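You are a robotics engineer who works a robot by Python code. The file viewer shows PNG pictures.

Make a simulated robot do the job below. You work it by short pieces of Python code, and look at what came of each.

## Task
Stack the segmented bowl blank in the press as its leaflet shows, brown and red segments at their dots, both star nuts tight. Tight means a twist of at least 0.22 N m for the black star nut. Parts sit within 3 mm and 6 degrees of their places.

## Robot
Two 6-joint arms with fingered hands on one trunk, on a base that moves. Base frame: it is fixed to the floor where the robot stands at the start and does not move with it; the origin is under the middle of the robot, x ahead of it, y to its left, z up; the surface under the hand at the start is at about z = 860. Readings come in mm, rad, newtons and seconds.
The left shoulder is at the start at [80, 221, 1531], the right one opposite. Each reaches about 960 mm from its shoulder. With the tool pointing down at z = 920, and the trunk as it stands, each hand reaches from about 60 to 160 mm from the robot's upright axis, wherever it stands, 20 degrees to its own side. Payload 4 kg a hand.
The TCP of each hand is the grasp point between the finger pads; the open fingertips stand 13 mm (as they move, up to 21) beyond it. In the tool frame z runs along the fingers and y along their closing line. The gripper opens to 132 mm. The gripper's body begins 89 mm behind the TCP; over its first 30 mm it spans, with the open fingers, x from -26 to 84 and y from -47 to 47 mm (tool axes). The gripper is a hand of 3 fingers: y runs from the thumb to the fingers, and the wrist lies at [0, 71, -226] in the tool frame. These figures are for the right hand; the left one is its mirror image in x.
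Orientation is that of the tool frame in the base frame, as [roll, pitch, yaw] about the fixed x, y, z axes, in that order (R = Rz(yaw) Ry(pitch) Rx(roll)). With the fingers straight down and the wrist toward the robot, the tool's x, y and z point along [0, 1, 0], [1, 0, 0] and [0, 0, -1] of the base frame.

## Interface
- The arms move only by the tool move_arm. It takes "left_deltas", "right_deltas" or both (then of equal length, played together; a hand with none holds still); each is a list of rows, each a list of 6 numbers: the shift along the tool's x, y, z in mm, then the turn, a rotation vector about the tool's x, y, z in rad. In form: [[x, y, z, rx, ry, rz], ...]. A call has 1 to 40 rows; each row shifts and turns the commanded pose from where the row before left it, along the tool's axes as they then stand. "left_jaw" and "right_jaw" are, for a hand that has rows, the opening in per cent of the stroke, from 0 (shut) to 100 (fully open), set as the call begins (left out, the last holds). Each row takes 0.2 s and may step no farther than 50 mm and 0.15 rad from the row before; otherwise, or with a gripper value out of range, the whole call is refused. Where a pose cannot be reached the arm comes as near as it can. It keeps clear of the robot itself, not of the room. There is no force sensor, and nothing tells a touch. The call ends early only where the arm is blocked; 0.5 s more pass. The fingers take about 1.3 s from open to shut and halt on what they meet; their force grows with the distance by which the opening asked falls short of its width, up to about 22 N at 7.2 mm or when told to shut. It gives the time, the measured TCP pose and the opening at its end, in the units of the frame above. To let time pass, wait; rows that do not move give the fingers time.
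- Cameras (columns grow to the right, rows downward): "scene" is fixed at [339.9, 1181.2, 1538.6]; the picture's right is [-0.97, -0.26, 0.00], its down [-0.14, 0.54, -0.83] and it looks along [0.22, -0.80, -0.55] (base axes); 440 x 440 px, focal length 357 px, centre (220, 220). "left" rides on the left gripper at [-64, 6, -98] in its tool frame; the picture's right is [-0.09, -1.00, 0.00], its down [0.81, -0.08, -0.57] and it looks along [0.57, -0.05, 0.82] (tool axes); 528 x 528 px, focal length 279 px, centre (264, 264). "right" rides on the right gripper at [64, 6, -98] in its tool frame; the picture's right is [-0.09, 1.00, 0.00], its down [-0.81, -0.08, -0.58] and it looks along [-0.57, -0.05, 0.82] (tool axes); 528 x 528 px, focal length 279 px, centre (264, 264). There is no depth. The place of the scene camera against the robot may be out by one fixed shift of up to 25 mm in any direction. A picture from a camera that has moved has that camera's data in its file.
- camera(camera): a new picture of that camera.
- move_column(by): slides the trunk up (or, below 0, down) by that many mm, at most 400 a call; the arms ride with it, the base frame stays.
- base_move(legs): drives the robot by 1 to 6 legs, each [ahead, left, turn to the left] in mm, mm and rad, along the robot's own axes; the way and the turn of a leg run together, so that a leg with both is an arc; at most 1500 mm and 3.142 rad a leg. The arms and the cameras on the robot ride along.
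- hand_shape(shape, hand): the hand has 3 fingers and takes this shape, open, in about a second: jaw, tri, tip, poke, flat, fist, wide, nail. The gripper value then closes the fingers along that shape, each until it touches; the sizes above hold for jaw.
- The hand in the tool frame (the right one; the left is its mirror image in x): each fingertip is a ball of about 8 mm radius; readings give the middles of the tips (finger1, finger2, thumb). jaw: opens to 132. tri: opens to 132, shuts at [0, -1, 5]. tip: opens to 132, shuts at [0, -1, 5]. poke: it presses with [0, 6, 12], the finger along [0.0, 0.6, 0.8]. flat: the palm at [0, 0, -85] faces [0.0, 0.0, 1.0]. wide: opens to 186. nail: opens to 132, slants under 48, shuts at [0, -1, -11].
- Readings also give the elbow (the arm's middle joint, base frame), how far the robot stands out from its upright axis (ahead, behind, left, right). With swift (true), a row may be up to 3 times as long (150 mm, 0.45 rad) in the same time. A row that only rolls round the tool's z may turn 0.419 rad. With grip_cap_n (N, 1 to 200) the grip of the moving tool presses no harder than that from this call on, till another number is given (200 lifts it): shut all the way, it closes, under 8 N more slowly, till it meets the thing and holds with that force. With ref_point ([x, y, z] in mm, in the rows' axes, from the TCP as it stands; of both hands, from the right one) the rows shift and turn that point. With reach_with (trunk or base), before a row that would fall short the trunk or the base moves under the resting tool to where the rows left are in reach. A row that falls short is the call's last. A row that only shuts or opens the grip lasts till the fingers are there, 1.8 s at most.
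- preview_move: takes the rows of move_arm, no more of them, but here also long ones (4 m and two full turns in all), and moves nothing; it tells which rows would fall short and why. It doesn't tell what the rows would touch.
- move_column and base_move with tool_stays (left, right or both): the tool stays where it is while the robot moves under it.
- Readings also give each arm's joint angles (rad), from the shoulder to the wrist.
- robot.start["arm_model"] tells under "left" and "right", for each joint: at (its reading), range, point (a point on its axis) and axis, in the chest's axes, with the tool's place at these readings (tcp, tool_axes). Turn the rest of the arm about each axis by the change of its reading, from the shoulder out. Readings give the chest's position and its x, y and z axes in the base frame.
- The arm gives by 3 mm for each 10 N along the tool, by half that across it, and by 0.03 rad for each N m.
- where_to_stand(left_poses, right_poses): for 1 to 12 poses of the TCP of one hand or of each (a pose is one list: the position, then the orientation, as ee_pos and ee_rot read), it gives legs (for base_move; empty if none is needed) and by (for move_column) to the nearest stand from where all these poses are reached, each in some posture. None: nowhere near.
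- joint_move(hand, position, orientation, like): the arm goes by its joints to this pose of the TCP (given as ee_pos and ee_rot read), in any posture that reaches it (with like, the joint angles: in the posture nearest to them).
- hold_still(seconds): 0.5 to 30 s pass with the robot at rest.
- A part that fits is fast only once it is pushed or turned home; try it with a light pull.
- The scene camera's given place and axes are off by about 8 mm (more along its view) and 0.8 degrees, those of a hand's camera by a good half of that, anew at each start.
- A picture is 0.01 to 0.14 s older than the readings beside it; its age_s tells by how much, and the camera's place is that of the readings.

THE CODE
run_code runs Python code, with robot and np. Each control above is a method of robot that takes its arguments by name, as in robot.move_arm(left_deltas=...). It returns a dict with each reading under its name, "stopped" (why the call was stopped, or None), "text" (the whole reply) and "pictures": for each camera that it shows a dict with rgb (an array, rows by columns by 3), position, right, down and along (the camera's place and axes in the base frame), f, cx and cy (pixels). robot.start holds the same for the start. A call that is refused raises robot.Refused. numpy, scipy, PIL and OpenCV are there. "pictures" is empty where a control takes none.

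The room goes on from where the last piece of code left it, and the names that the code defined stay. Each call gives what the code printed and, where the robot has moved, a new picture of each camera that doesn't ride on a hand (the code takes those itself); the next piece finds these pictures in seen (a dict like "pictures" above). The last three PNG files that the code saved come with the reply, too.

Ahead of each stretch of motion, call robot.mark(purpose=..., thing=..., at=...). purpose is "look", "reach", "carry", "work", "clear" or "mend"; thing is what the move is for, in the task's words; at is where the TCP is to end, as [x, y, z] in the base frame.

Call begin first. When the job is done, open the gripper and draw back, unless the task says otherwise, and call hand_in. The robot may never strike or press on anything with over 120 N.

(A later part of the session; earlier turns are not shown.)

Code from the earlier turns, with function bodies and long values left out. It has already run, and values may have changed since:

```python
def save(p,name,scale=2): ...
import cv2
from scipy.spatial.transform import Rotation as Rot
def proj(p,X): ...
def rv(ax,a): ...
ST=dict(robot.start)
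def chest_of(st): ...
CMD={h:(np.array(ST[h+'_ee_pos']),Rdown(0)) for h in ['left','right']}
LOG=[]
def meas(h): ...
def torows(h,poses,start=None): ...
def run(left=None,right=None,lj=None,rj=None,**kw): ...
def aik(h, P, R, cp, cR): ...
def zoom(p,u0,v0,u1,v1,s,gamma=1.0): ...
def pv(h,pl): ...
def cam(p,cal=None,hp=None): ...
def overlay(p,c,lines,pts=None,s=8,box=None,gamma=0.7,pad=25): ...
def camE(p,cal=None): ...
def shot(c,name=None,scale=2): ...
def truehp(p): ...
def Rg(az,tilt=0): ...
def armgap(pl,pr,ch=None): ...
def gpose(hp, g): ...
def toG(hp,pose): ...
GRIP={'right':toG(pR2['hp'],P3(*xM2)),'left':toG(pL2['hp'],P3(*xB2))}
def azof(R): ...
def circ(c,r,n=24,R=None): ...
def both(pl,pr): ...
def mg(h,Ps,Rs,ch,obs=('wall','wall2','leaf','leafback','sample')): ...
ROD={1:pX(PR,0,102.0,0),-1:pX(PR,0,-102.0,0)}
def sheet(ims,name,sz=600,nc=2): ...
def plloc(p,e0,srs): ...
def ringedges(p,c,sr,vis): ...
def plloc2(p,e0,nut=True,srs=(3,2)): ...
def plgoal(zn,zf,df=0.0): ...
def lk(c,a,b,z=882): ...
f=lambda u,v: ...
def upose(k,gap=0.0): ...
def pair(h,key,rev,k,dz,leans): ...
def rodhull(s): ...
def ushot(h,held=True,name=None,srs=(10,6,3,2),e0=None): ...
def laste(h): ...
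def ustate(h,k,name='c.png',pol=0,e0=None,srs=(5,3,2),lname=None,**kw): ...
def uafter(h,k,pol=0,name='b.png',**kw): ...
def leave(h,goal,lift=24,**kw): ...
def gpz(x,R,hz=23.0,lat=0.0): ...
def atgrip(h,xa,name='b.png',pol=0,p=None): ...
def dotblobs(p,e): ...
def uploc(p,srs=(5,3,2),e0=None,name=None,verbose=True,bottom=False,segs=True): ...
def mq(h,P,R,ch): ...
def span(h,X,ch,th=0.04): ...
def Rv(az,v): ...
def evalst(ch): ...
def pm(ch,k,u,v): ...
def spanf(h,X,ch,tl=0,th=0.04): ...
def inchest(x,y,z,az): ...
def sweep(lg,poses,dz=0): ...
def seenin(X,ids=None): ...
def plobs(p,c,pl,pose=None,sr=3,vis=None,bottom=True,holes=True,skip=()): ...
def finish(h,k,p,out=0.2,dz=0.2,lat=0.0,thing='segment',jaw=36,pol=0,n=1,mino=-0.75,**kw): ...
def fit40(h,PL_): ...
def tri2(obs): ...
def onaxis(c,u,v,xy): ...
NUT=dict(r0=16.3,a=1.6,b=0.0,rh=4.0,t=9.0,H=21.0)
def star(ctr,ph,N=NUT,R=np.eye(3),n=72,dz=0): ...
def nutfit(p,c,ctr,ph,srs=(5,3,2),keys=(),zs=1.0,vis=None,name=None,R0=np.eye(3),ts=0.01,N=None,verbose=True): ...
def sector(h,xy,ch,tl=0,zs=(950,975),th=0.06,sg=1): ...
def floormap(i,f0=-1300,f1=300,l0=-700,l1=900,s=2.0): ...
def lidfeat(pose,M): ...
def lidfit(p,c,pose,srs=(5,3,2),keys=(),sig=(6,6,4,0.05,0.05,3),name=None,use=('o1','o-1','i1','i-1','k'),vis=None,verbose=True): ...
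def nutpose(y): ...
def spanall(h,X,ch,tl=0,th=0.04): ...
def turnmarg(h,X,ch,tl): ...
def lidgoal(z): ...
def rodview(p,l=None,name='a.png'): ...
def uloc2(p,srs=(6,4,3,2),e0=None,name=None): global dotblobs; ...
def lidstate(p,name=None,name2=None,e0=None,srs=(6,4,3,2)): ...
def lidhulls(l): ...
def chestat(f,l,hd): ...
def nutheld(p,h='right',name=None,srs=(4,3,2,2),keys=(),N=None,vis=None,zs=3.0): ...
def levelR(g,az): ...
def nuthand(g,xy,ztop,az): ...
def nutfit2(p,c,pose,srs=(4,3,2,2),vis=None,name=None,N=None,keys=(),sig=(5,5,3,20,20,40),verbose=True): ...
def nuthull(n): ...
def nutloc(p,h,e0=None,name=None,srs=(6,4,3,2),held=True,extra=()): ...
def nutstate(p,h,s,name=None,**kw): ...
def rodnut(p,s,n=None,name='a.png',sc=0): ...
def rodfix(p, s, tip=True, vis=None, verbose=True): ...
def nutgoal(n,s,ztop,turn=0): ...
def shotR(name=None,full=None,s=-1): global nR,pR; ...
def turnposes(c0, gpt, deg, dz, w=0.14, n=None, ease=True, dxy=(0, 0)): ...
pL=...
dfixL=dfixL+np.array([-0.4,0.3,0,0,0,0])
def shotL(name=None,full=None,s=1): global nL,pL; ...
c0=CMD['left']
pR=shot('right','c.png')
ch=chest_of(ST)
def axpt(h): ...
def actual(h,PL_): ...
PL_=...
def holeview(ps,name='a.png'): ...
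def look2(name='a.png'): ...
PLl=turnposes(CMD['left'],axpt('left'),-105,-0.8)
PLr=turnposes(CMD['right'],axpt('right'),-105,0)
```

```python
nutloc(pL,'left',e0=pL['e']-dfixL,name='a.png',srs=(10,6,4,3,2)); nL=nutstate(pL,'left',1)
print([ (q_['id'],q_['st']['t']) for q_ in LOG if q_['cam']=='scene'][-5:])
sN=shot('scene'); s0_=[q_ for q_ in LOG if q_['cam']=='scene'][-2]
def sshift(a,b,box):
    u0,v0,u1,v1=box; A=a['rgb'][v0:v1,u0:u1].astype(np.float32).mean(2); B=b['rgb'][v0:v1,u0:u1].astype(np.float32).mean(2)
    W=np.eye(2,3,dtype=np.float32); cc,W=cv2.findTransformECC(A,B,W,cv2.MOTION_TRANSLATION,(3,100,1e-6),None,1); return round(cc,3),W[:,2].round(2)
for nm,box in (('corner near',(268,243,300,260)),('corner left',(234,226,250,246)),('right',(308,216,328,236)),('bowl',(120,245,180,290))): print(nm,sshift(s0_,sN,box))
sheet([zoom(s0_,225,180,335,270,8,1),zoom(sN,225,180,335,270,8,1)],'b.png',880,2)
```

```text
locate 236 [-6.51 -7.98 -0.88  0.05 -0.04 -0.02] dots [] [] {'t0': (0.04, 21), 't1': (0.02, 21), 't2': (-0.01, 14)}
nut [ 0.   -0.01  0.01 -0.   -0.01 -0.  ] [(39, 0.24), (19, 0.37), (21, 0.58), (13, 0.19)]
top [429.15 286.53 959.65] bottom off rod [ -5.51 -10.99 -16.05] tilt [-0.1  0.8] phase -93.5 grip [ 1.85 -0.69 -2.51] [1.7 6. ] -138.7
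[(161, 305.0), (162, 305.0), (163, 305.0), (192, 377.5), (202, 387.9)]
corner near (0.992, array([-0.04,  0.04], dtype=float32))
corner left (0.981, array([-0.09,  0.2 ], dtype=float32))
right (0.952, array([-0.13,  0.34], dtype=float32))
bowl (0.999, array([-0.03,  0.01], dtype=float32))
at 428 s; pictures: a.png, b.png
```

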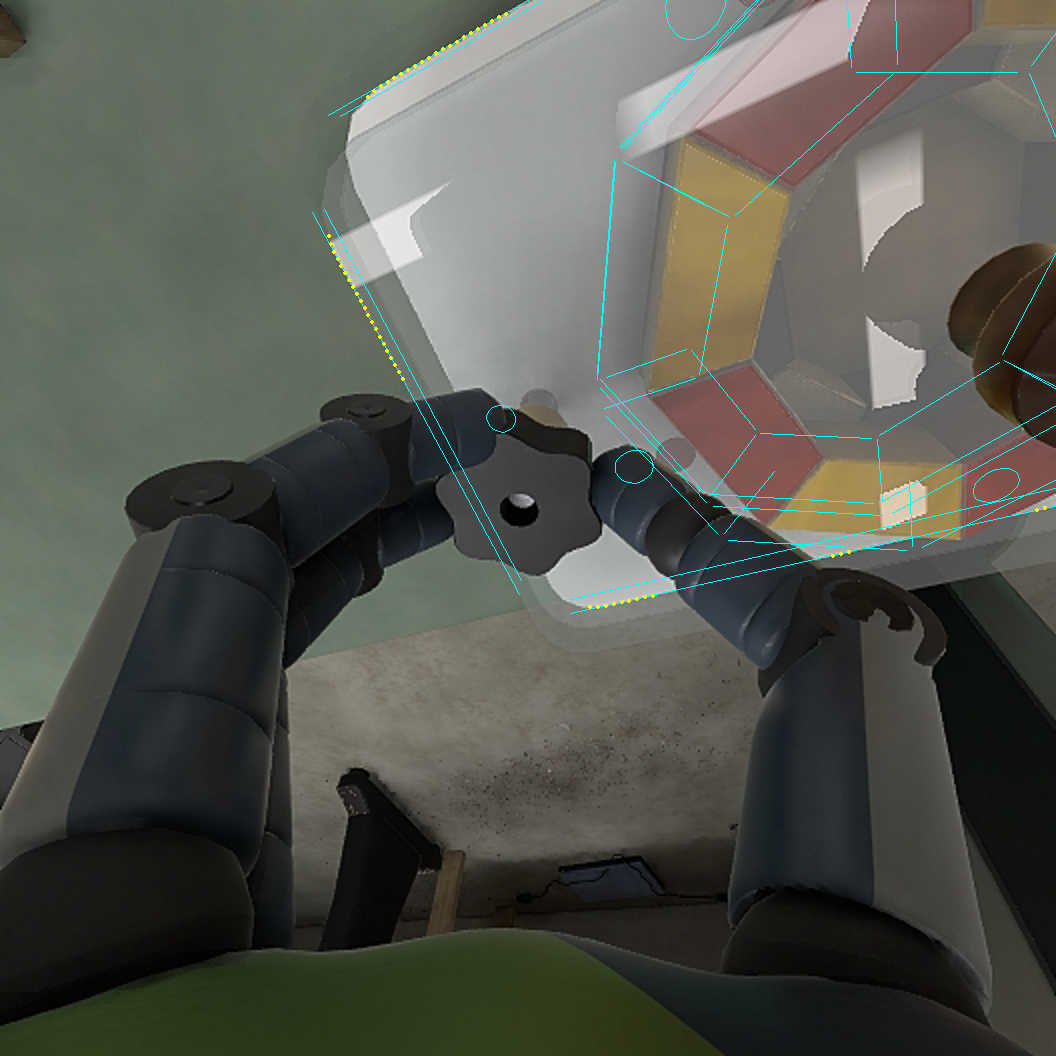

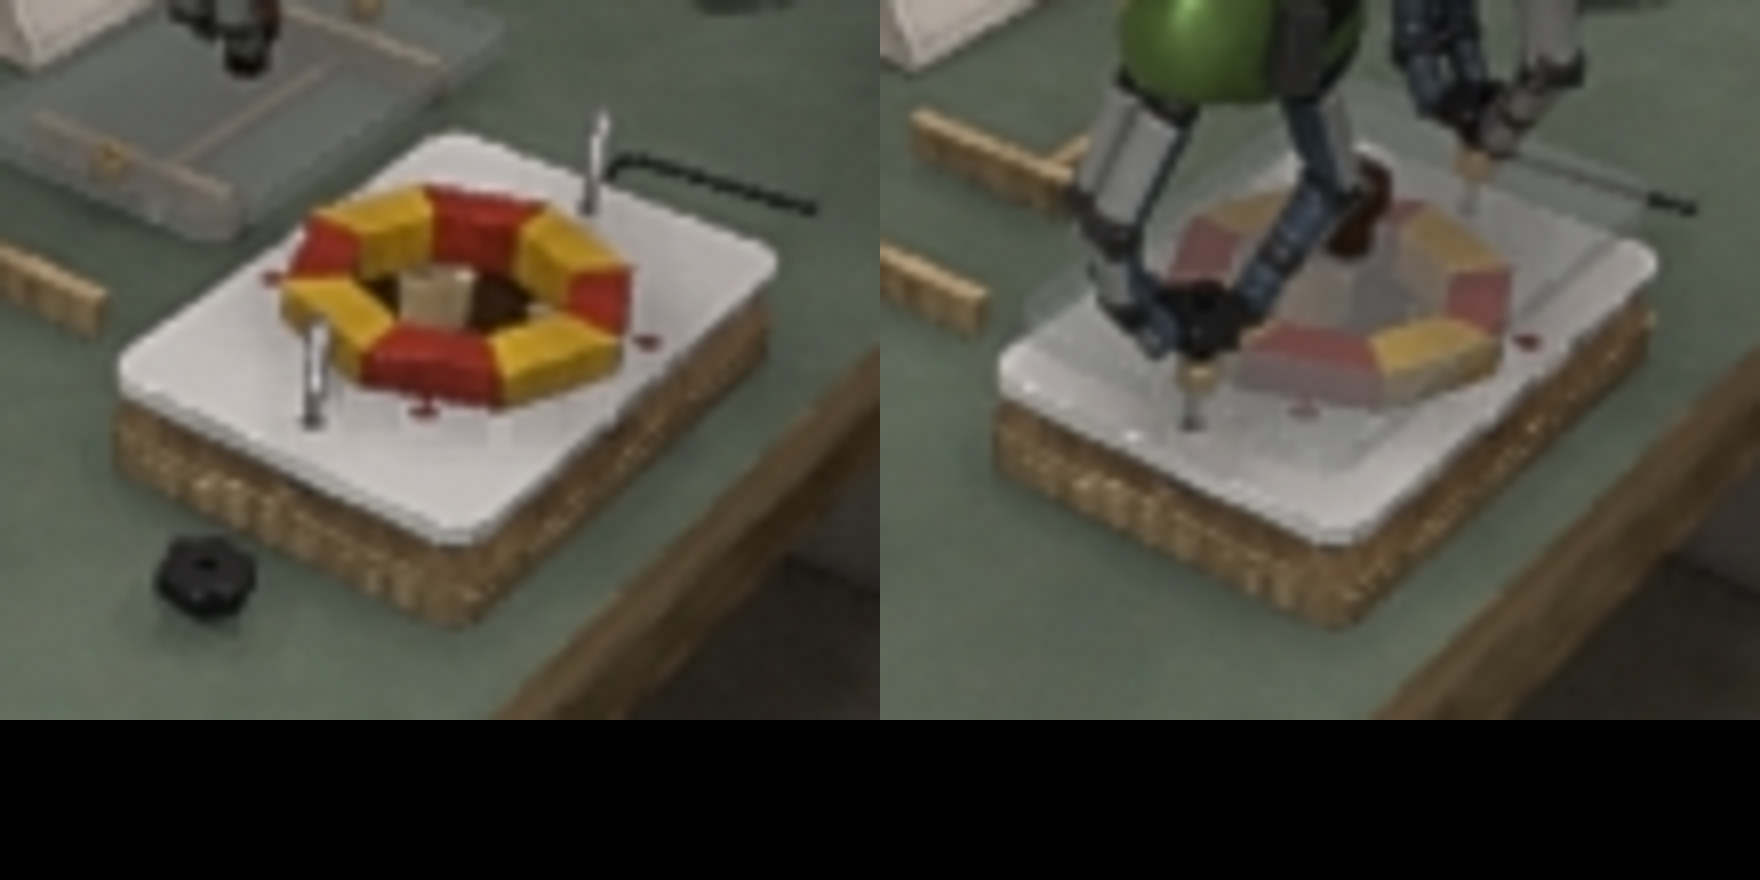

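```python
DAX={'left':np.array([2.2,0.5,0]),'right':np.zeros(3)}
def axpt(h): return GRIP[h][0]-GRIP[h][1][:,2]*6+DAX[h]
RS={'left':1,'right':-1}; PN={}; NN={}
def nshot(h,name=None,fit=True):
    # locate by the nut on its rod first, then refine on the white plate
    p=shot(h); s=RS[h]; n=nutfit2(p,camE(p),gpose(p['hp'],GRIP[h]),srs=(6,4,3,2,2),verbose=False); GRIP[h]=g=toG(p['hp'],n)
    e0=np.r_[(ROD[s]-n[0])[:2],-0.6,0,0,0]; nutloc(p,h,e0=e0,srs=(4,3,2),name=name); n=gpose(truehp(p),g); PN[h]=p; NN[h]=n
    print(h,'nut top',n[0].round(2),'off',(n[0]-ROD[s])[:2].round(1),'phase',np.degrees(np.arctan2(n[1][1,0],n[1][0,0])).round(1),'| in hand',g[0].round(2),np.degrees(g[1][:2,2]).round(1),np.degrees(np.arctan2(g[1][1,0],g[1][0,0])).round(1),'tips',ST[h+'_fingertips'],'az',azof(p['hp'][1]).round(1))
    return p
def look2(name='a.png'):
    nshot('left'); nshot('right'); holeview([PN['left'],PN['right']],name)
look2()
c0=CMD['left']; PLl=turnposes(c0,axpt('left'),-215,0); PLl=[(a+np.array([-1.0,-2.2,0.5])*min(1,(i+1)/3),b) for i,(a,b) in enumerate(PLl)]
PLr=turnposes(CMD['right'],axpt('right'),-108,0)
print(mg('left',*map(np.array,zip(*actual('left',PLl))),chest_of(ST)).round(2)); print(mg('right',*map(np.array,zip(*actual('right',PLr))),chest_of(ST)).round(2)); print(armgap(actual('left',PLl),actual('right',PLr))); both(PLl,PLr)
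```

```text
locate 239 [-1.11  3.73 -0.91  0.03 -0.04 -0.  ] dots [] [] {'t0': (0.04, 20), 't1': (0.02, 27), 't2': (-0.02, 13)}
left nut top [434.55 298.23 959.61] off [-0.1  1. ] phase -93.5 | in hand [ 1.85 -0.7  -2.5 ] [1.7 6. ] -138.7 tips [[-12.0, 11.4, 2.9], [11.8, 20.4, 5.0], [-0.1, -22.5, 3.0]] az 38.0
locate 240 [ 0.03 -1.04  0.09  0.05 -0.03  0.03] dots [] [] {'t0': (0.02, 30), 't2': (0.02, 34), 't3': (-0.01, 11)}
right nut top [348.36 111.66 959.03] off [-0.9 -0.3] phase -104.1 | in hand [-4.18  0.07 -1.52] [-1.   0.3] 138.6 tips [[12.0, 17.3, 3.9], [-12.0, 22.6, 3.9], [-0.7, -20.9, 4.2]] az -55.6
[0.25 0.19 0.15 0.12 0.09 0.08 0.08 0.09 0.12 0.14 0.15 0.16 0.18 0.21 0.25 0.3  0.35 0.41 0.47 0.54 0.61 0.68 0.75 0.82 0.83 0.67 0.51 0.42]
[0.26 0.3  0.36 0.42 0.48 0.55 0.62 0.69 0.77 0.84 0.8  0.65 0.48 0.31 0.21]
[ 63.  59.  59.  63.  66.  62.  59.  60.  62.  66.  72.  80.  89.  96.  92.  88.  86.  85.  85.  86.  88.  91.  95. 100. 105. 111. 117. 121.]
rows 28 arm gap 71.0 every row is in reach
at 428 s; pictures: scene, a.png
```

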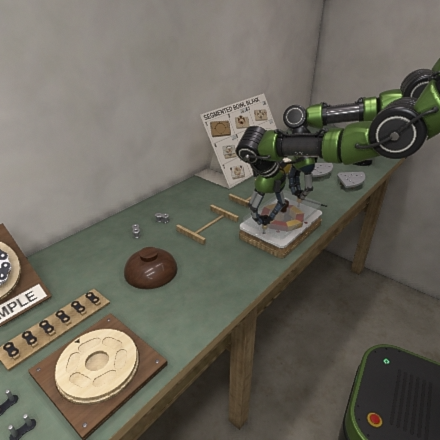

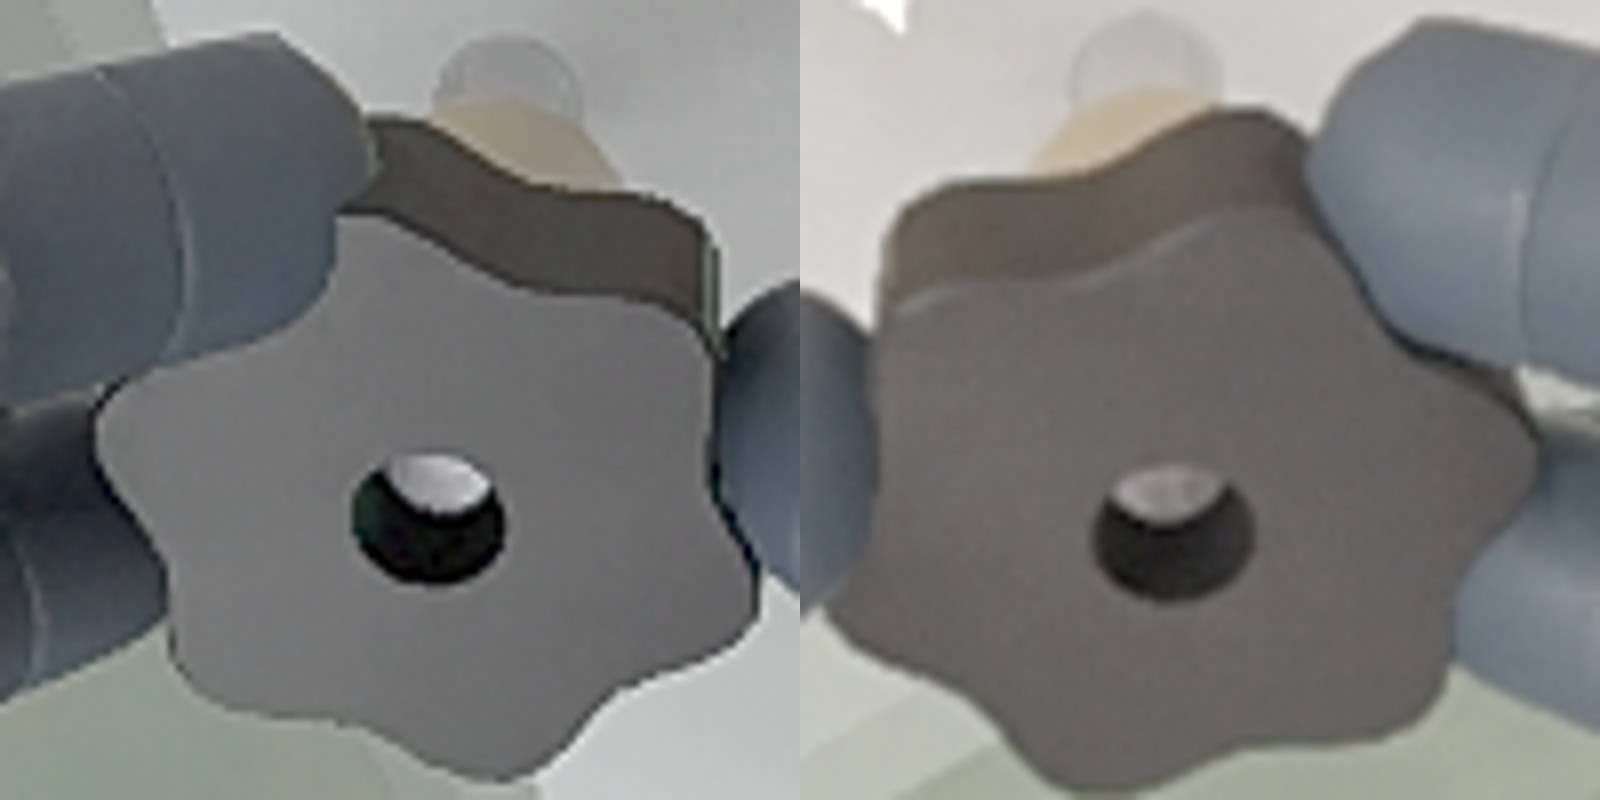

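```python
robot.mark(purpose='work',thing='black star nuts',at=[float(v) for v in np.r_[ROD[1][:2],957]])
run(left=PLl,right=PLr); print(ST['chest position'])
look2(); save(PN['left'],'b.png',2); save(PN['right'],'c.png',2)
for h in ('left','right'):
    d=np.array([q_['hp'][1].T@(q_['hp'][0]-np.array(q_['st'][h+'_ee_pos'])) for q_ in LOG[150:] if q_['cam']==h]); print(h,d.mean(0).round(2),d.std(0).round(2))
```

```text
left t 434.4 pos [433.8 302.7 957.2] err [-7.2 -2.6  2.6] rot err deg [-0.17 -0.34 -0.08] w 25.3 stopped None
right t 434.4 pos [352.7 105.9 957.6] err [-0.7  4.9  7.7] rot err deg [ 0.36 -0.36 -0.39] w 28.6 stopped None
[-194.7, 306.2, 1585.3]
locate 241 [-2.21 -4.88 -0.46  0.08 -0.01 -0.01] dots [] [] {'t0': (-0.01, 28), 't1': (0.01, 61), 't2': (0.02, 30), 't3': (0.9, 3)}
left nut top [433.46 296.02 958.98] off [-1.2 -1.2] phase 51.3 | in hand [ 2.71 -0.45 -1.9 ] [1.4 5.5] -138.5 tips [[-12.0, 11.4, 2.9], [11.7, 21.0, 6.2], [0.0, -22.9, 4.2]] az -177.1
locate 242 [-1.37  1.51 -0.91 -0.08  0.08 -0.03] dots [] [] {'t0': (0.0, 67), 't2': (0.0, 26), 't3': (0.03, 41)}
right nut top [348.73 112.54 958.75] off [-0.5  0.6] phase 148.0 | in hand [-4.88  0.92 -1.43] [-1.5  1.2] 138.5 tips [[12.0, 17.3, 3.9], [-12.1, 23.0, 3.9], [0.4, -20.3, 3.0]] az -163.5
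left [-0.23  0.17 -0.25] [0.9  0.94 1.13]
right [-0.13 -0.24  0.05] [0.99 0.83 0.85]
at 434 s; pictures: scene, a.png, b.png, c.png
```

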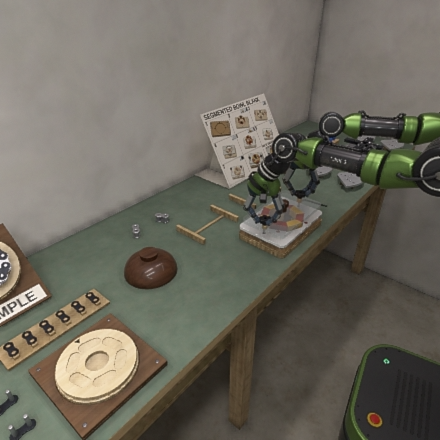

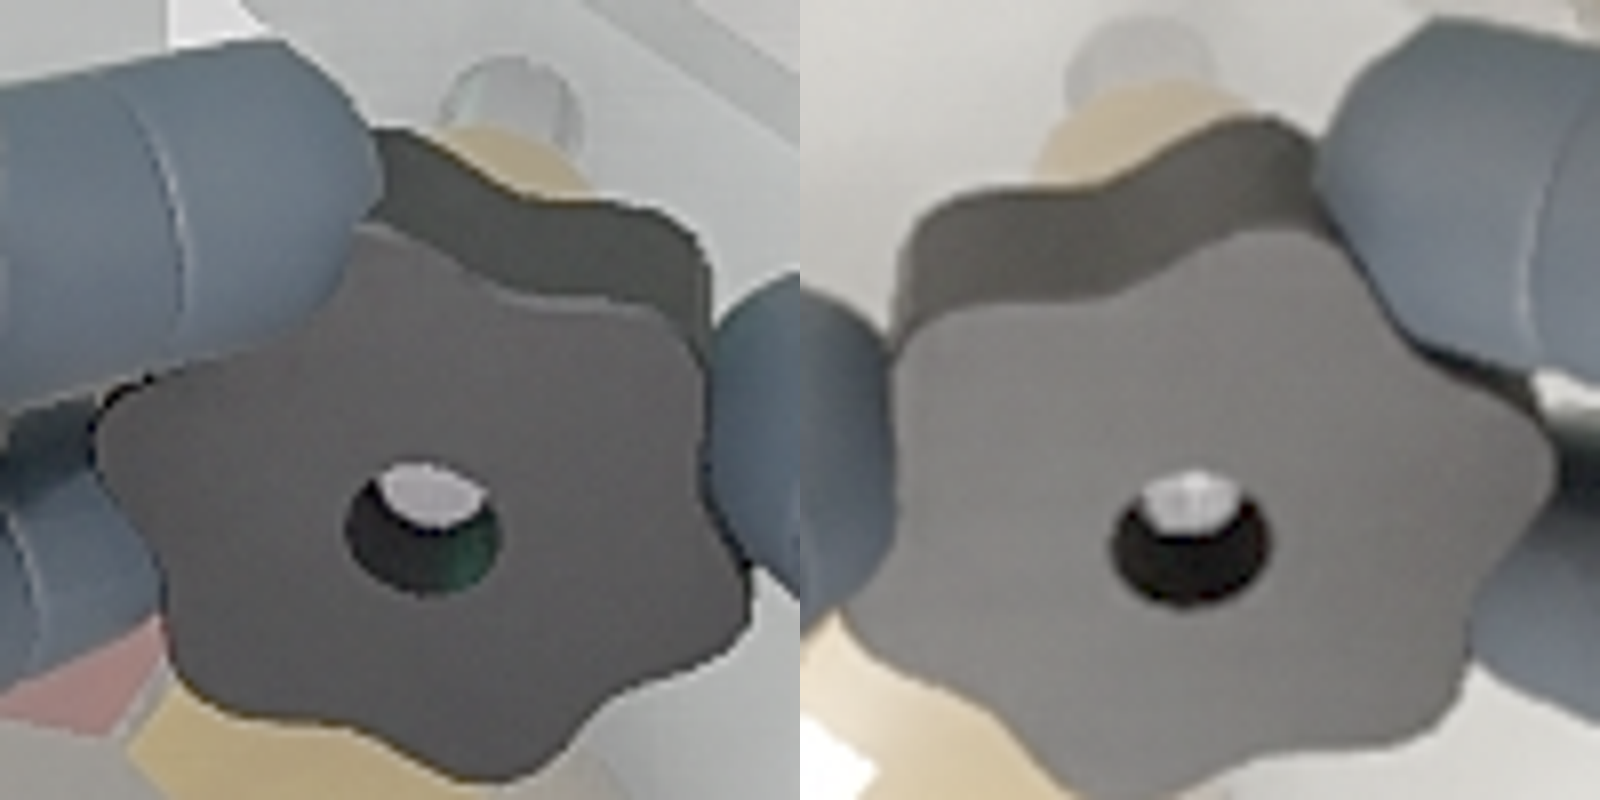

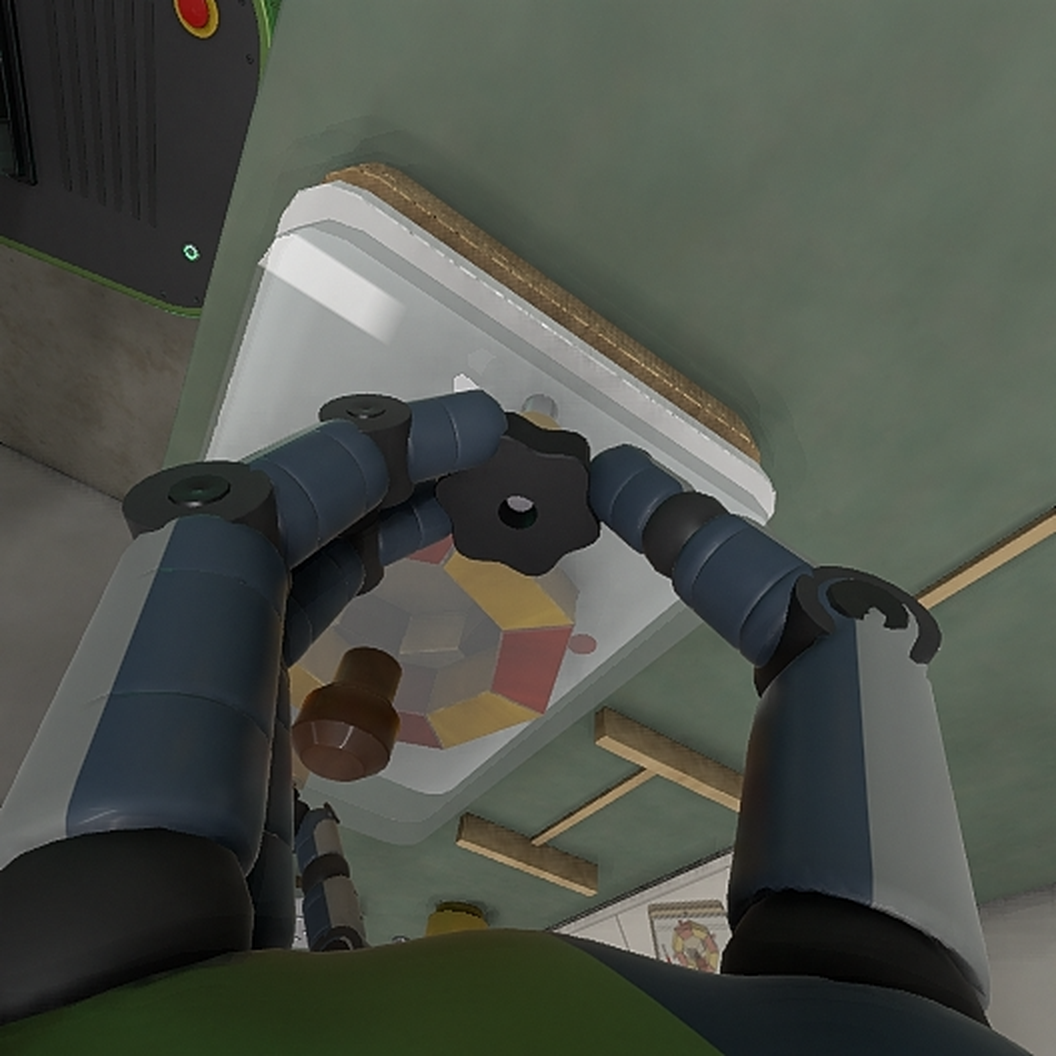

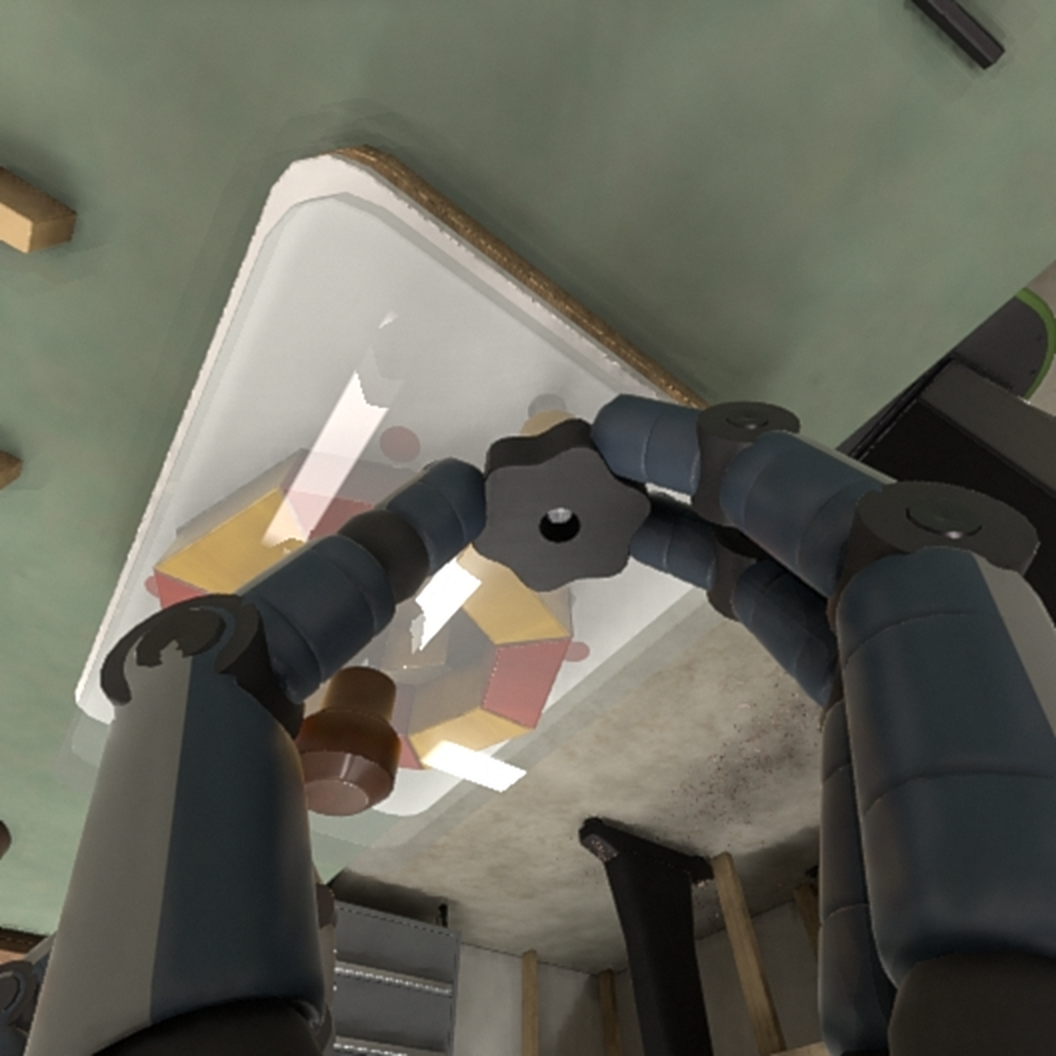

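```python
sN=shot('scene')
for nm,box in (('corner near',(268,243,300,260)),('corner left',(234,226,250,246)),('right',(308,216,328,236))): print(nm,sshift(s0_,sN,box))
def axdata(h,ids):
    out=[]
    for i in ids:
        p=LOG[i]; assert p['cam']==h
        n=nutfit2(p,cam(p),gpose(p['hp'],GRIP[h]),srs=(6,4,3,2,2),verbose=False); g=toG(p['hp'],n); a=g[0]-6*g[1][:,2]
        P=(p['hp'][0]+np.array(p['st'][h+'_ee_pos']))/2; R=p['hp'][1]; out.append((P,R,a,p['cmd']))
        print(i,'az',azof(R).round(),'a',a.round(1),'axis',(P+R@a).round(1),'P-cmd',(P-p['cmd'][0]).round(1),'chest',p['st']['chest position'],p['st']['robot x, y, heading'])
    A=np.vstack([np.c_[-R[:2,:2],np.eye(2)] for P,R,a,c in out]); b=np.concatenate([(P+R@a)[:2] for P,R,a,c in out]); x=np.linalg.lstsq(A,b,rcond=None)[0]; print(h,'delta',x[:2].round(2),'rod',x[2:].round(2),'res',(A@x-b).round(1)); return x
xR=axdata('right',[219,220,223,225,227,230,237,242]); xL=axdata('left',[233,234,236,241])
for i in (215,217): p=LOG[i]; print('free right',((p['hp'][0]+np.array(p['st']['right_ee_pos']))/2-p['cmd'][0]).round(1))
for i in (224,226,228,229,231,232): p=LOG[i]; print('free left',((p['hp'][0]+np.array(p['st']['left_ee_pos']))/2-p['cmd'][0]).round(1))
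```

```text
corner near (0.99, array([-0.03,  0.1 ], dtype=float32))
corner left (0.985, array([-0.1 ,  0.15], dtype=float32))
right (0.937, array([-0.09,  0.46], dtype=float32))
219 az 169.0 a [-3.8  1.3  4.7] axis [349.  109.  968.1] P-cmd [-4.   4.6  7.3] chest [-196.3, 306.0, 1584.6] [-197.5, 304.3, -0.244]
220 az 170.0 a [-3.8  1.3  4.6] axis [350.  108.1 964.8] P-cmd [-3.2  3.7  7.5] chest [-196.2, 306.2, 1584.6] [-197.5, 304.3, -0.244]
223 az 169.0 a [-4.1  1.3  4.5] axis [350.4 108.7 962. ] P-cmd [-2.9  4.   8.5] chest [-196.9, 305.4, 1585.0] [-197.5, 304.3, -0.244]
225 az 49.0 a [-3.9  1.3  4.8] axis [346.7 108.3 959.4] P-cmd [-6.3  3.7  7.7] chest [-196.1, 307.0, 1584.6] [-197.5, 304.3, -0.244]
227 az 50.0 a [-3.7  1.3  4.6] axis [347.8 108.6 954.8] P-cmd [-5.2  3.9  6.5] chest [-195.9, 307.1, 1584.6] [-197.5, 304.3, -0.244]
230 az 49.0 a [-3.8  1.2  4.3] axis [347.8 108.8 954.7] P-cmd [-5.1  4.6  9. ] chest [-198.0, 306.7, 1585.2] [-197.5, 304.3, -0.244]
237 az -56.0 a [-4.1  0.   4.5] axis [347.4 111.3 953.4] P-cmd [-4.5  6.3  8. ] chest [-196.5, 305.1, 1585.1] [-197.4, 304.3, -0.244]
242 az -163.0 a [-4.7  0.8  4.6] axis [350.3 110.7 953.4] P-cmd [-0.9  5.2  8. ] chest [-194.7, 306.2, 1585.3] [-197.5, 304.3, -0.244]
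right delta [-0.27  1.61] rod [348.48 109.59] res [ 1.   0.1 -0.   0.9 -0.4  0.3  0.5  0.3 -0.5 -0.1 -0.6 -0.3  0.3 -0.3 -0.2 -0.9]
233 az 143.0 a [ 1.9 -0.   4.8] axis [436.8 298.2 964. ] P-cmd [-7.4 -3.4  2.4] chest [-198.0, 306.8, 1585.2] [-197.5, 304.3, -0.244]
234 az 143.0 a [ 2.1 -0.1  4. ] axis [437.  298.5 954.5] P-cmd [-7.4 -4.1  3.5] chest [-198.2, 306.7, 1585.3] [-197.5, 304.3, -0.244]
236 az 38.0 a [ 1.7 -1.3  3.5] axis [436.  294.4 955.2] P-cmd [-7.7 -7.   4.7] chest [-196.5, 305.1, 1585.1] [-197.4, 304.3, -0.244]
241 az -177.0 a [ 2.5 -1.   4. ] axis [435.1 300.5 953.4] P-cmd [-6.6 -2.2  2.7] chest [-194.7, 306.2, 1585.3] [-197.5, 304.3, -0.244]
left delta [2.79 0.81] rod [434.63 296.99] res [ 0.1  0.6 -0.   0.3 -0.2 -0.2  0.2 -0.7]
free right [-4.   3.4  6.9]
free right [-3.9  3.8  6.7]
free left [-4.8 -2.2  2.8]
free left [-7.7 -3.6  2.2]
free left [-5.9 -3.4  3.1]
free left [-6.1 -3.3  3.1]
free left [-5.8 -3.   4.4]
free left [-6.5 -3.   3.6]
at 434 s; pictures: none, as the robot has not moved
```

```python
RODR={'right':xR[2:].copy(),'left':xL[2:].copy()}; OFF={'right':np.array([-4,3.8,6.9]),'left':np.array([-6.2,-3.2,3.0])}; DEL={'right':np.r_[xR[:2],0],'left':np.r_[xL[:2],0]}
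AST=np.array([0,1.5,4.5])
def rodpose(h,az,tl,zmid):
    # commanded pose with the nut's mid-height axis point at AST in the tool
    R=Rg(az,tl); return np.r_[RODR[h],zmid]-R@AST-OFF[h],R
def azcmd(h): return float(azof(CMD[h][1]))
def blend(h,az0,az1,tl,z0,z1,N,nb=4,ease=True):
    c0=CMD[h]; s0=rodpose(h,az0,tl,z0); dP=s0[1].T@(c0[0]-s0[0]); dR=Rot.from_matrix(s0[1].T@c0[1]).as_rotvec(); wt=np.ones(N)
    if ease: wt[0]=wt[-1]=0.5
    out=[]
    for i,f in enumerate(np.cumsum(wt)/wt.sum()):
        P,R=rodpose(h,az0+(az1-az0)*f,tl,z0+(z1-z0)*f); k=max(0,1-(i+1)/nb); out.append((P+s0[1]@dP*k,R@Rot.from_rotvec(dR*k).as_matrix()))
    return out
ch=chest_of(ST); print(azcmd('left'),azcmd('right'))
def act(h,PL_): return [(a+OFF[h],b) for a,b in PL_]
for h,tls in (('left',(-4,-5,-6)),('right',(-1,-2,-3))):
    for tl in tls:
        for z in (953,950):
            A=act(h,[rodpose(h,az,tl,z) for az in range(-180,140,10)]); Q,m=aik(h,*map(np.array,zip(*A)),*ch); k=np.abs(Q[:,6])<2.5; print(h,tl,z,'margin',m[k].min().round(2),'elbow',Q[:,3].min().round(2),'J6',Q[:,5].min().round(2))
for al,ar in ((123,159.5),(143,159.5)):
    PLl=[CMD['left']]+blend('left',azcmd('left'),al,-5.5,953.4,953.2,39); PLr=[CMD['right']]+blend('right',azcmd('right'),ar,-2,953.4,953.0,39)
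    print(al,ar,armgap(act('left',PLl),act('right',PLr)).min(),[np.linalg.norm(np.array(torows(h,P_))[:,3:],axis=1).max().round(3) for h,P_ in (('left',PLl),('right',PLr))]); both(PLl,PLr)
```

```text
-177.02874719775954 -163.00513494330434
left -4 953 margin 0.01 elbow 0.44 J6 -1.84
left -4 950 margin -0.02 elbow 0.39 J6 -1.81
left -5 953 margin 0.08 elbow 0.52 J6 -1.86
left -5 950 margin 0.05 elbow 0.49 J6 -1.84
left -6 953 margin 0.13 elbow 0.58 J6 -1.88
left -6 950 margin 0.11 elbow 0.56 J6 -1.86
right -1 953 margin 0.05 elbow 0.49 J6 -1.91
right -1 950 margin 0.02 elbow 0.45 J6 -1.89
right -2 953 margin 0.08 elbow 0.56 J6 -1.93
right -2 950 margin 0.08 elbow 0.53 J6 -1.91
right -3 953 margin 0.07 elbow 0.62 J6 -1.94
right -3 950 margin 0.09 elbow 0.59 J6 -1.92
123 159.5 35.0 [np.float64(0.138), np.float64(0.148)]
rows 40 arm gap 42.0 every row is in reach
143 159.5 32.0 [np.float64(0.147), np.float64(0.148)]
rows 40 arm gap 39.0 every row is in reach
at 434 s; pictures: scene
```

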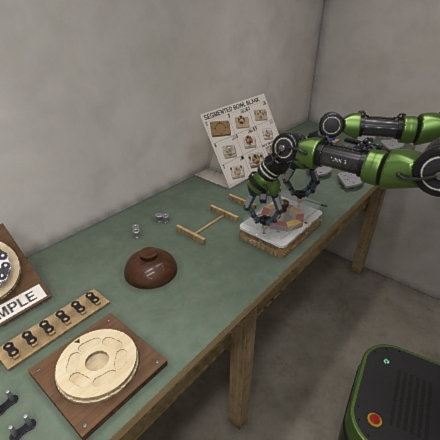

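```python
TL_={'left':-5.5,'right':-2.0}
PLl=[CMD['left']]+blend('left',azcmd('left'),123,TL_['left'],953.4,953.2,39); PLr=[CMD['right']]+blend('right',azcmd('right'),159.5,TL_['right'],953.4,953.0,39)
robot.mark(purpose='reach',thing='black star nuts',at=[float(v) for v in np.r_[ROD[1][:2],957]])
run(left=PLl,right=PLr,lj=56/1.86,rj=56/1.32)
def reseed(h,ph):
    # expected pose of the nut in the hand, from the commanded pose
    R=CMD[h][1]; GRIP[h]=(AST-DEL[h]+R.T@[0,0,6],R.T@rv([0,0,1],np.radians(ph)))
def phof(n): return np.degrees(np.arctan2(n[1][1,0],n[1][0,0]))
for h in ('left','right'): reseed(h,phof(NN[h]))
look2(); save(PN['left'],'b.png',2); save(PN['right'],'c.png',2)
```

```text
left t 443.8 pos [434.7 293.7 957. ] err [-7.2 -4.9  2.5] rot err deg [-0.27 -0.58 -0.19] w 56.4 stopped None
right t 443.8 pos [351.6 107.9 959.2] err [-2.4  2.7  8.7] rot err deg [ 0.03  0.09 -0.2 ] w 56.6 stopped None
locate 244 [-3.94 -1.46 -0.6   0.29  0.3  -0.07] dots [] [] {'t0': (-0.01, 45), 't1': (0.02, 51), 't2': (-0.03, 30), 'd0': (-0.52, 16)}
left nut top [434.59 296.6  959.09] off [-0.1 -0.6] phase 51.1 | in hand [-4.96  1.75 -2.83] [1.  5.2] 161.7 tips [[-11.6, 36.2, 4.8], [12.0, 36.3, 6.1], [0.4, -38.1, 2.9]] az 122.9
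locate 245 [-0.14  2.95 -0.72 -0.12  0.   -0.14] dots [] [] {'t0': (-0.01, 33), 't1': (0.03, 17), 't2': (0.01, 18), 't3': (0.02, 65)}
right nut top [348.83 112.37 959.08] off [-0.4  0.4] phase 148.1 | in hand [-0.92  1.64 -1.02] [-0.5  2.2] 101.0 tips [[12.2, 35.7, 4.6], [-12.9, 35.9, 5.3], [0.0, -38.6, 3.5]] az 159.3
at 444 s; pictures: scene, a.png, b.png, c.png
```

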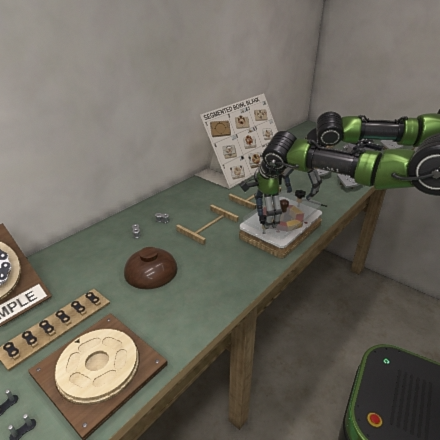

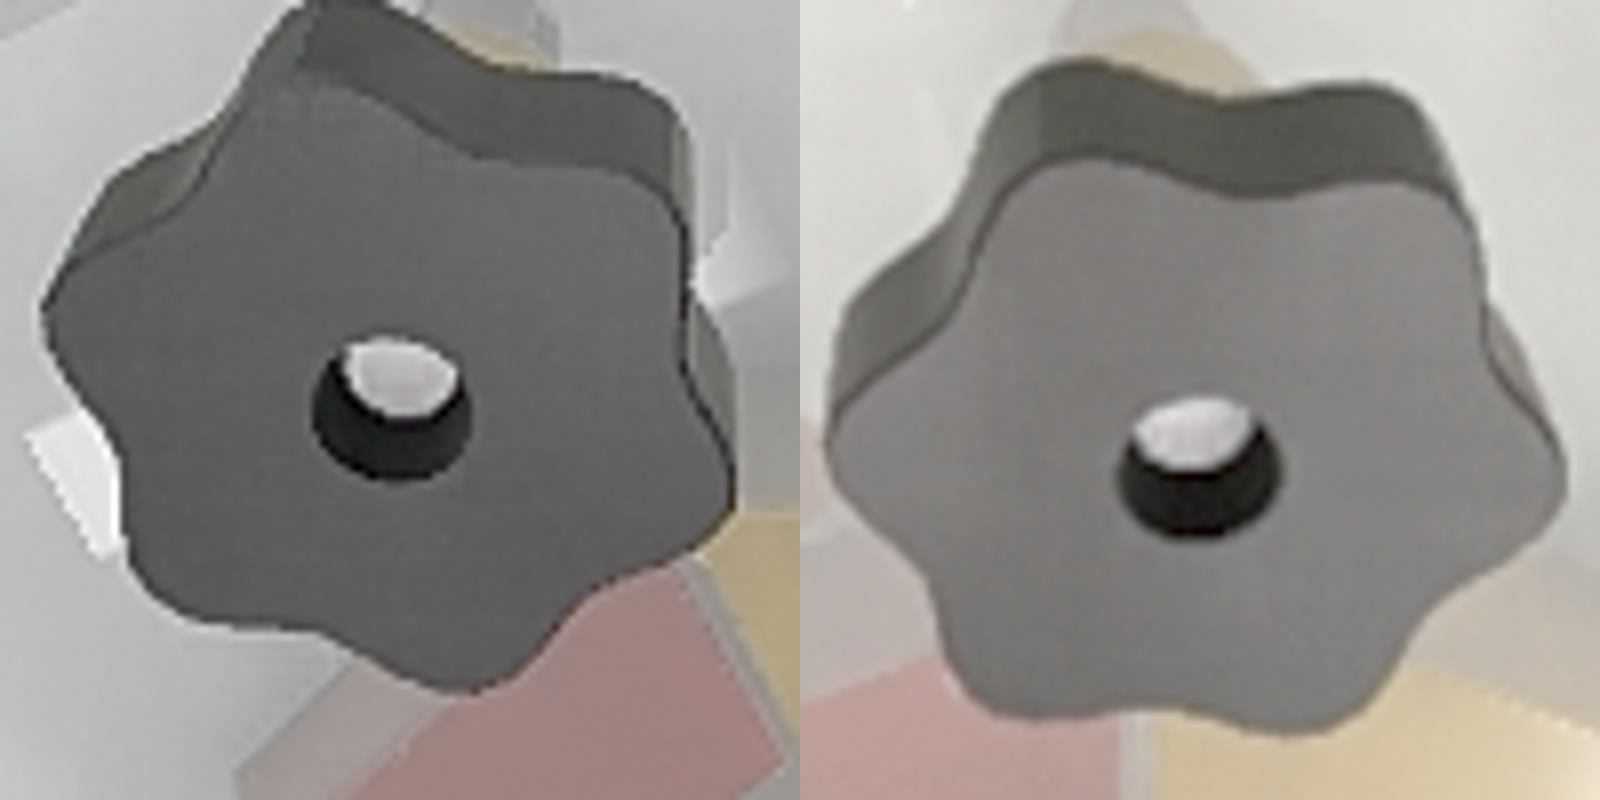

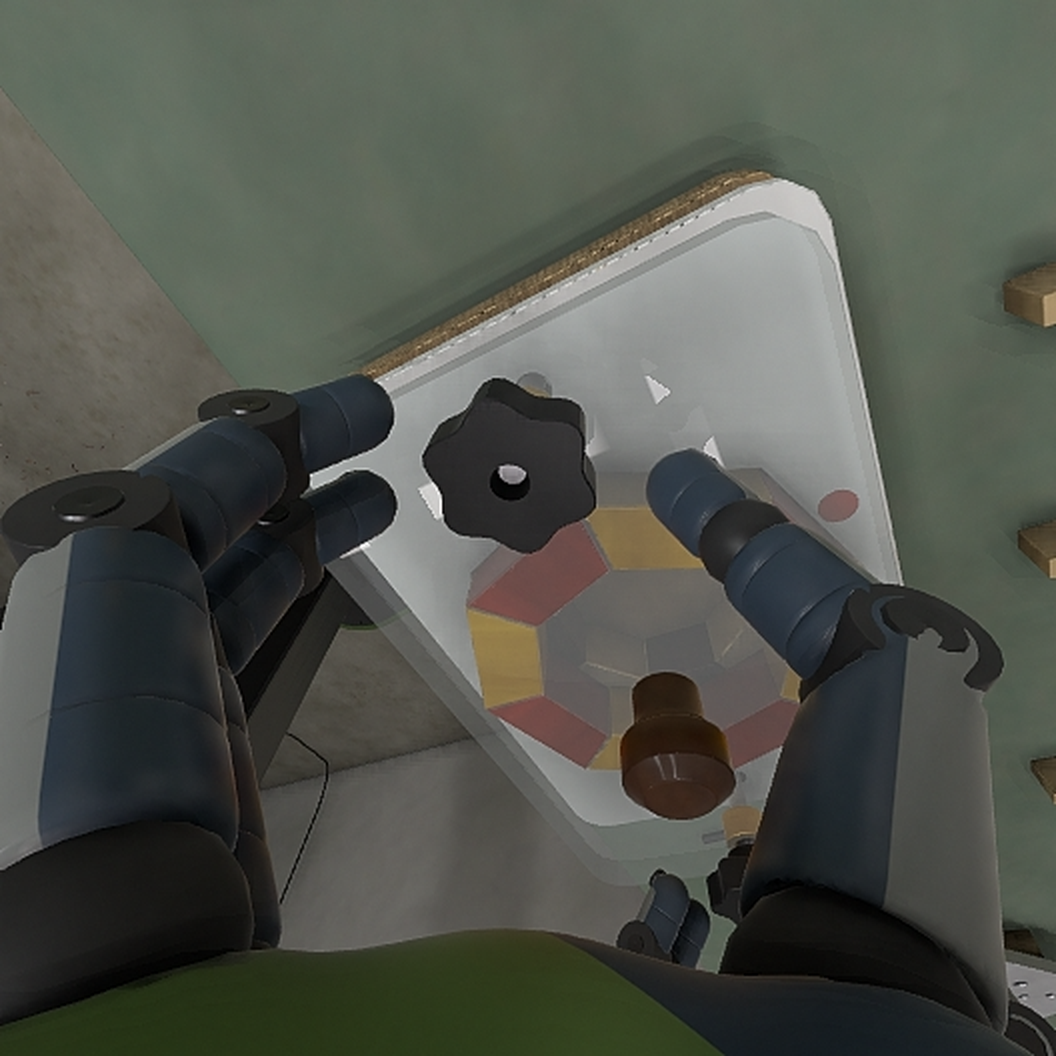

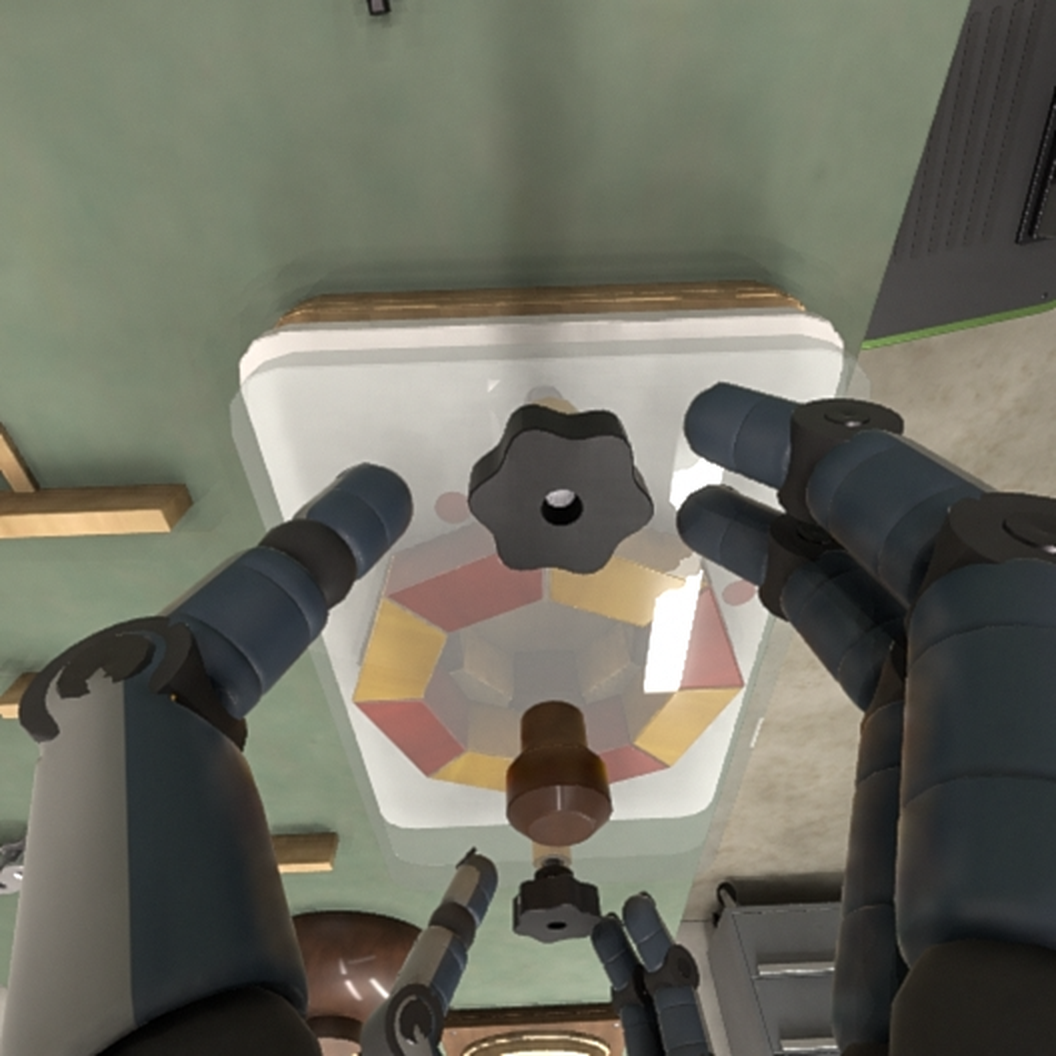

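```python
def farview(p,s,n,name=None,sc=14):
    c=camE(p); ls=[]
    for C_ in (star(n[0],0,NUT,n[1]),circ(n[0],4.1,24),circ(n[0]-[0,0,21],8.7,24),circ(np.r_[ROD[s][:2],935.3],8.3,24),circ(np.r_[ROD[s][:2],924.3],8.7,24)): ls.append(np.vstack([C_,C_[:1]]))
    uv=proj(c,np.array([np.r_[ROD[s][:2],944]]))[0][0].astype(int); box=(uv[0]-28,uv[1]-32,uv[0]+28,uv[1]+32)
    return [overlay(p,c,ls,None,s=sc,box=box,gamma=0.6),zoom(p,*box,sc,0.6)]
sheet(farview(PN['right'],1,NN['left']),'a.png',900,2)
robot.mark(purpose='work',thing='black star nuts',at=[float(v) for v in np.r_[ROD[1][:2],956]])
run(left=[CMD['left']],right=[CMD['right']],lj=0,rj=0,grip_cap_n=10)
look2('b.png')
```

```text
left t 446.6 pos [433.5 295.5 957.3] err [-8.4 -3.1  2.8] rot err deg [-0.33 -0.49 -0.19] w 30.2 stopped None
right t 446.6 pos [350.1 108.2 959.5] err [-3.9  3.   9. ] rot err deg [ 0.12 -0.   -0.31] w 28.8 stopped None
locate 246 [-4.29 -1.49 -2.22  0.33  0.46  0.03] dots [] [] {'t0': (-0.0, 50), 't1': (0.03, 50), 't2': (-0.07, 27), 'd0': (-0.12, 24)}
left nut top [434.68 296.54 958.77] off [-0.  -0.7] phase 52.0 | in hand [-4.84  1.23 -3.03] [0.8 6.5] 160.9 tips [[-12.4, 23.0, 4.4], [12.2, 20.7, 4.6], [0.0, -24.1, 4.4]] az 122.8
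locate 247 [-0.2   2.93 -0.53 -0.14  0.01 -0.14] dots [] [] {'t0': (0.01, 18), 't1': (-0.01, 17), 't2': (0.02, 16), 't3': (-0.01, 65)}
right nut top [348.84 112.45 959.01] off [-0.4  0.5] phase 148.2 | in hand [-0.53  1.37 -1.22] [-0.4  2. ] 100.9 tips [[11.8, 22.6, 4.7], [-12.1, 23.2, 5.2], [0.2, -21.7, 3.8]] az 159.2
at 447 s; pictures: scene, a.png, b.png
```

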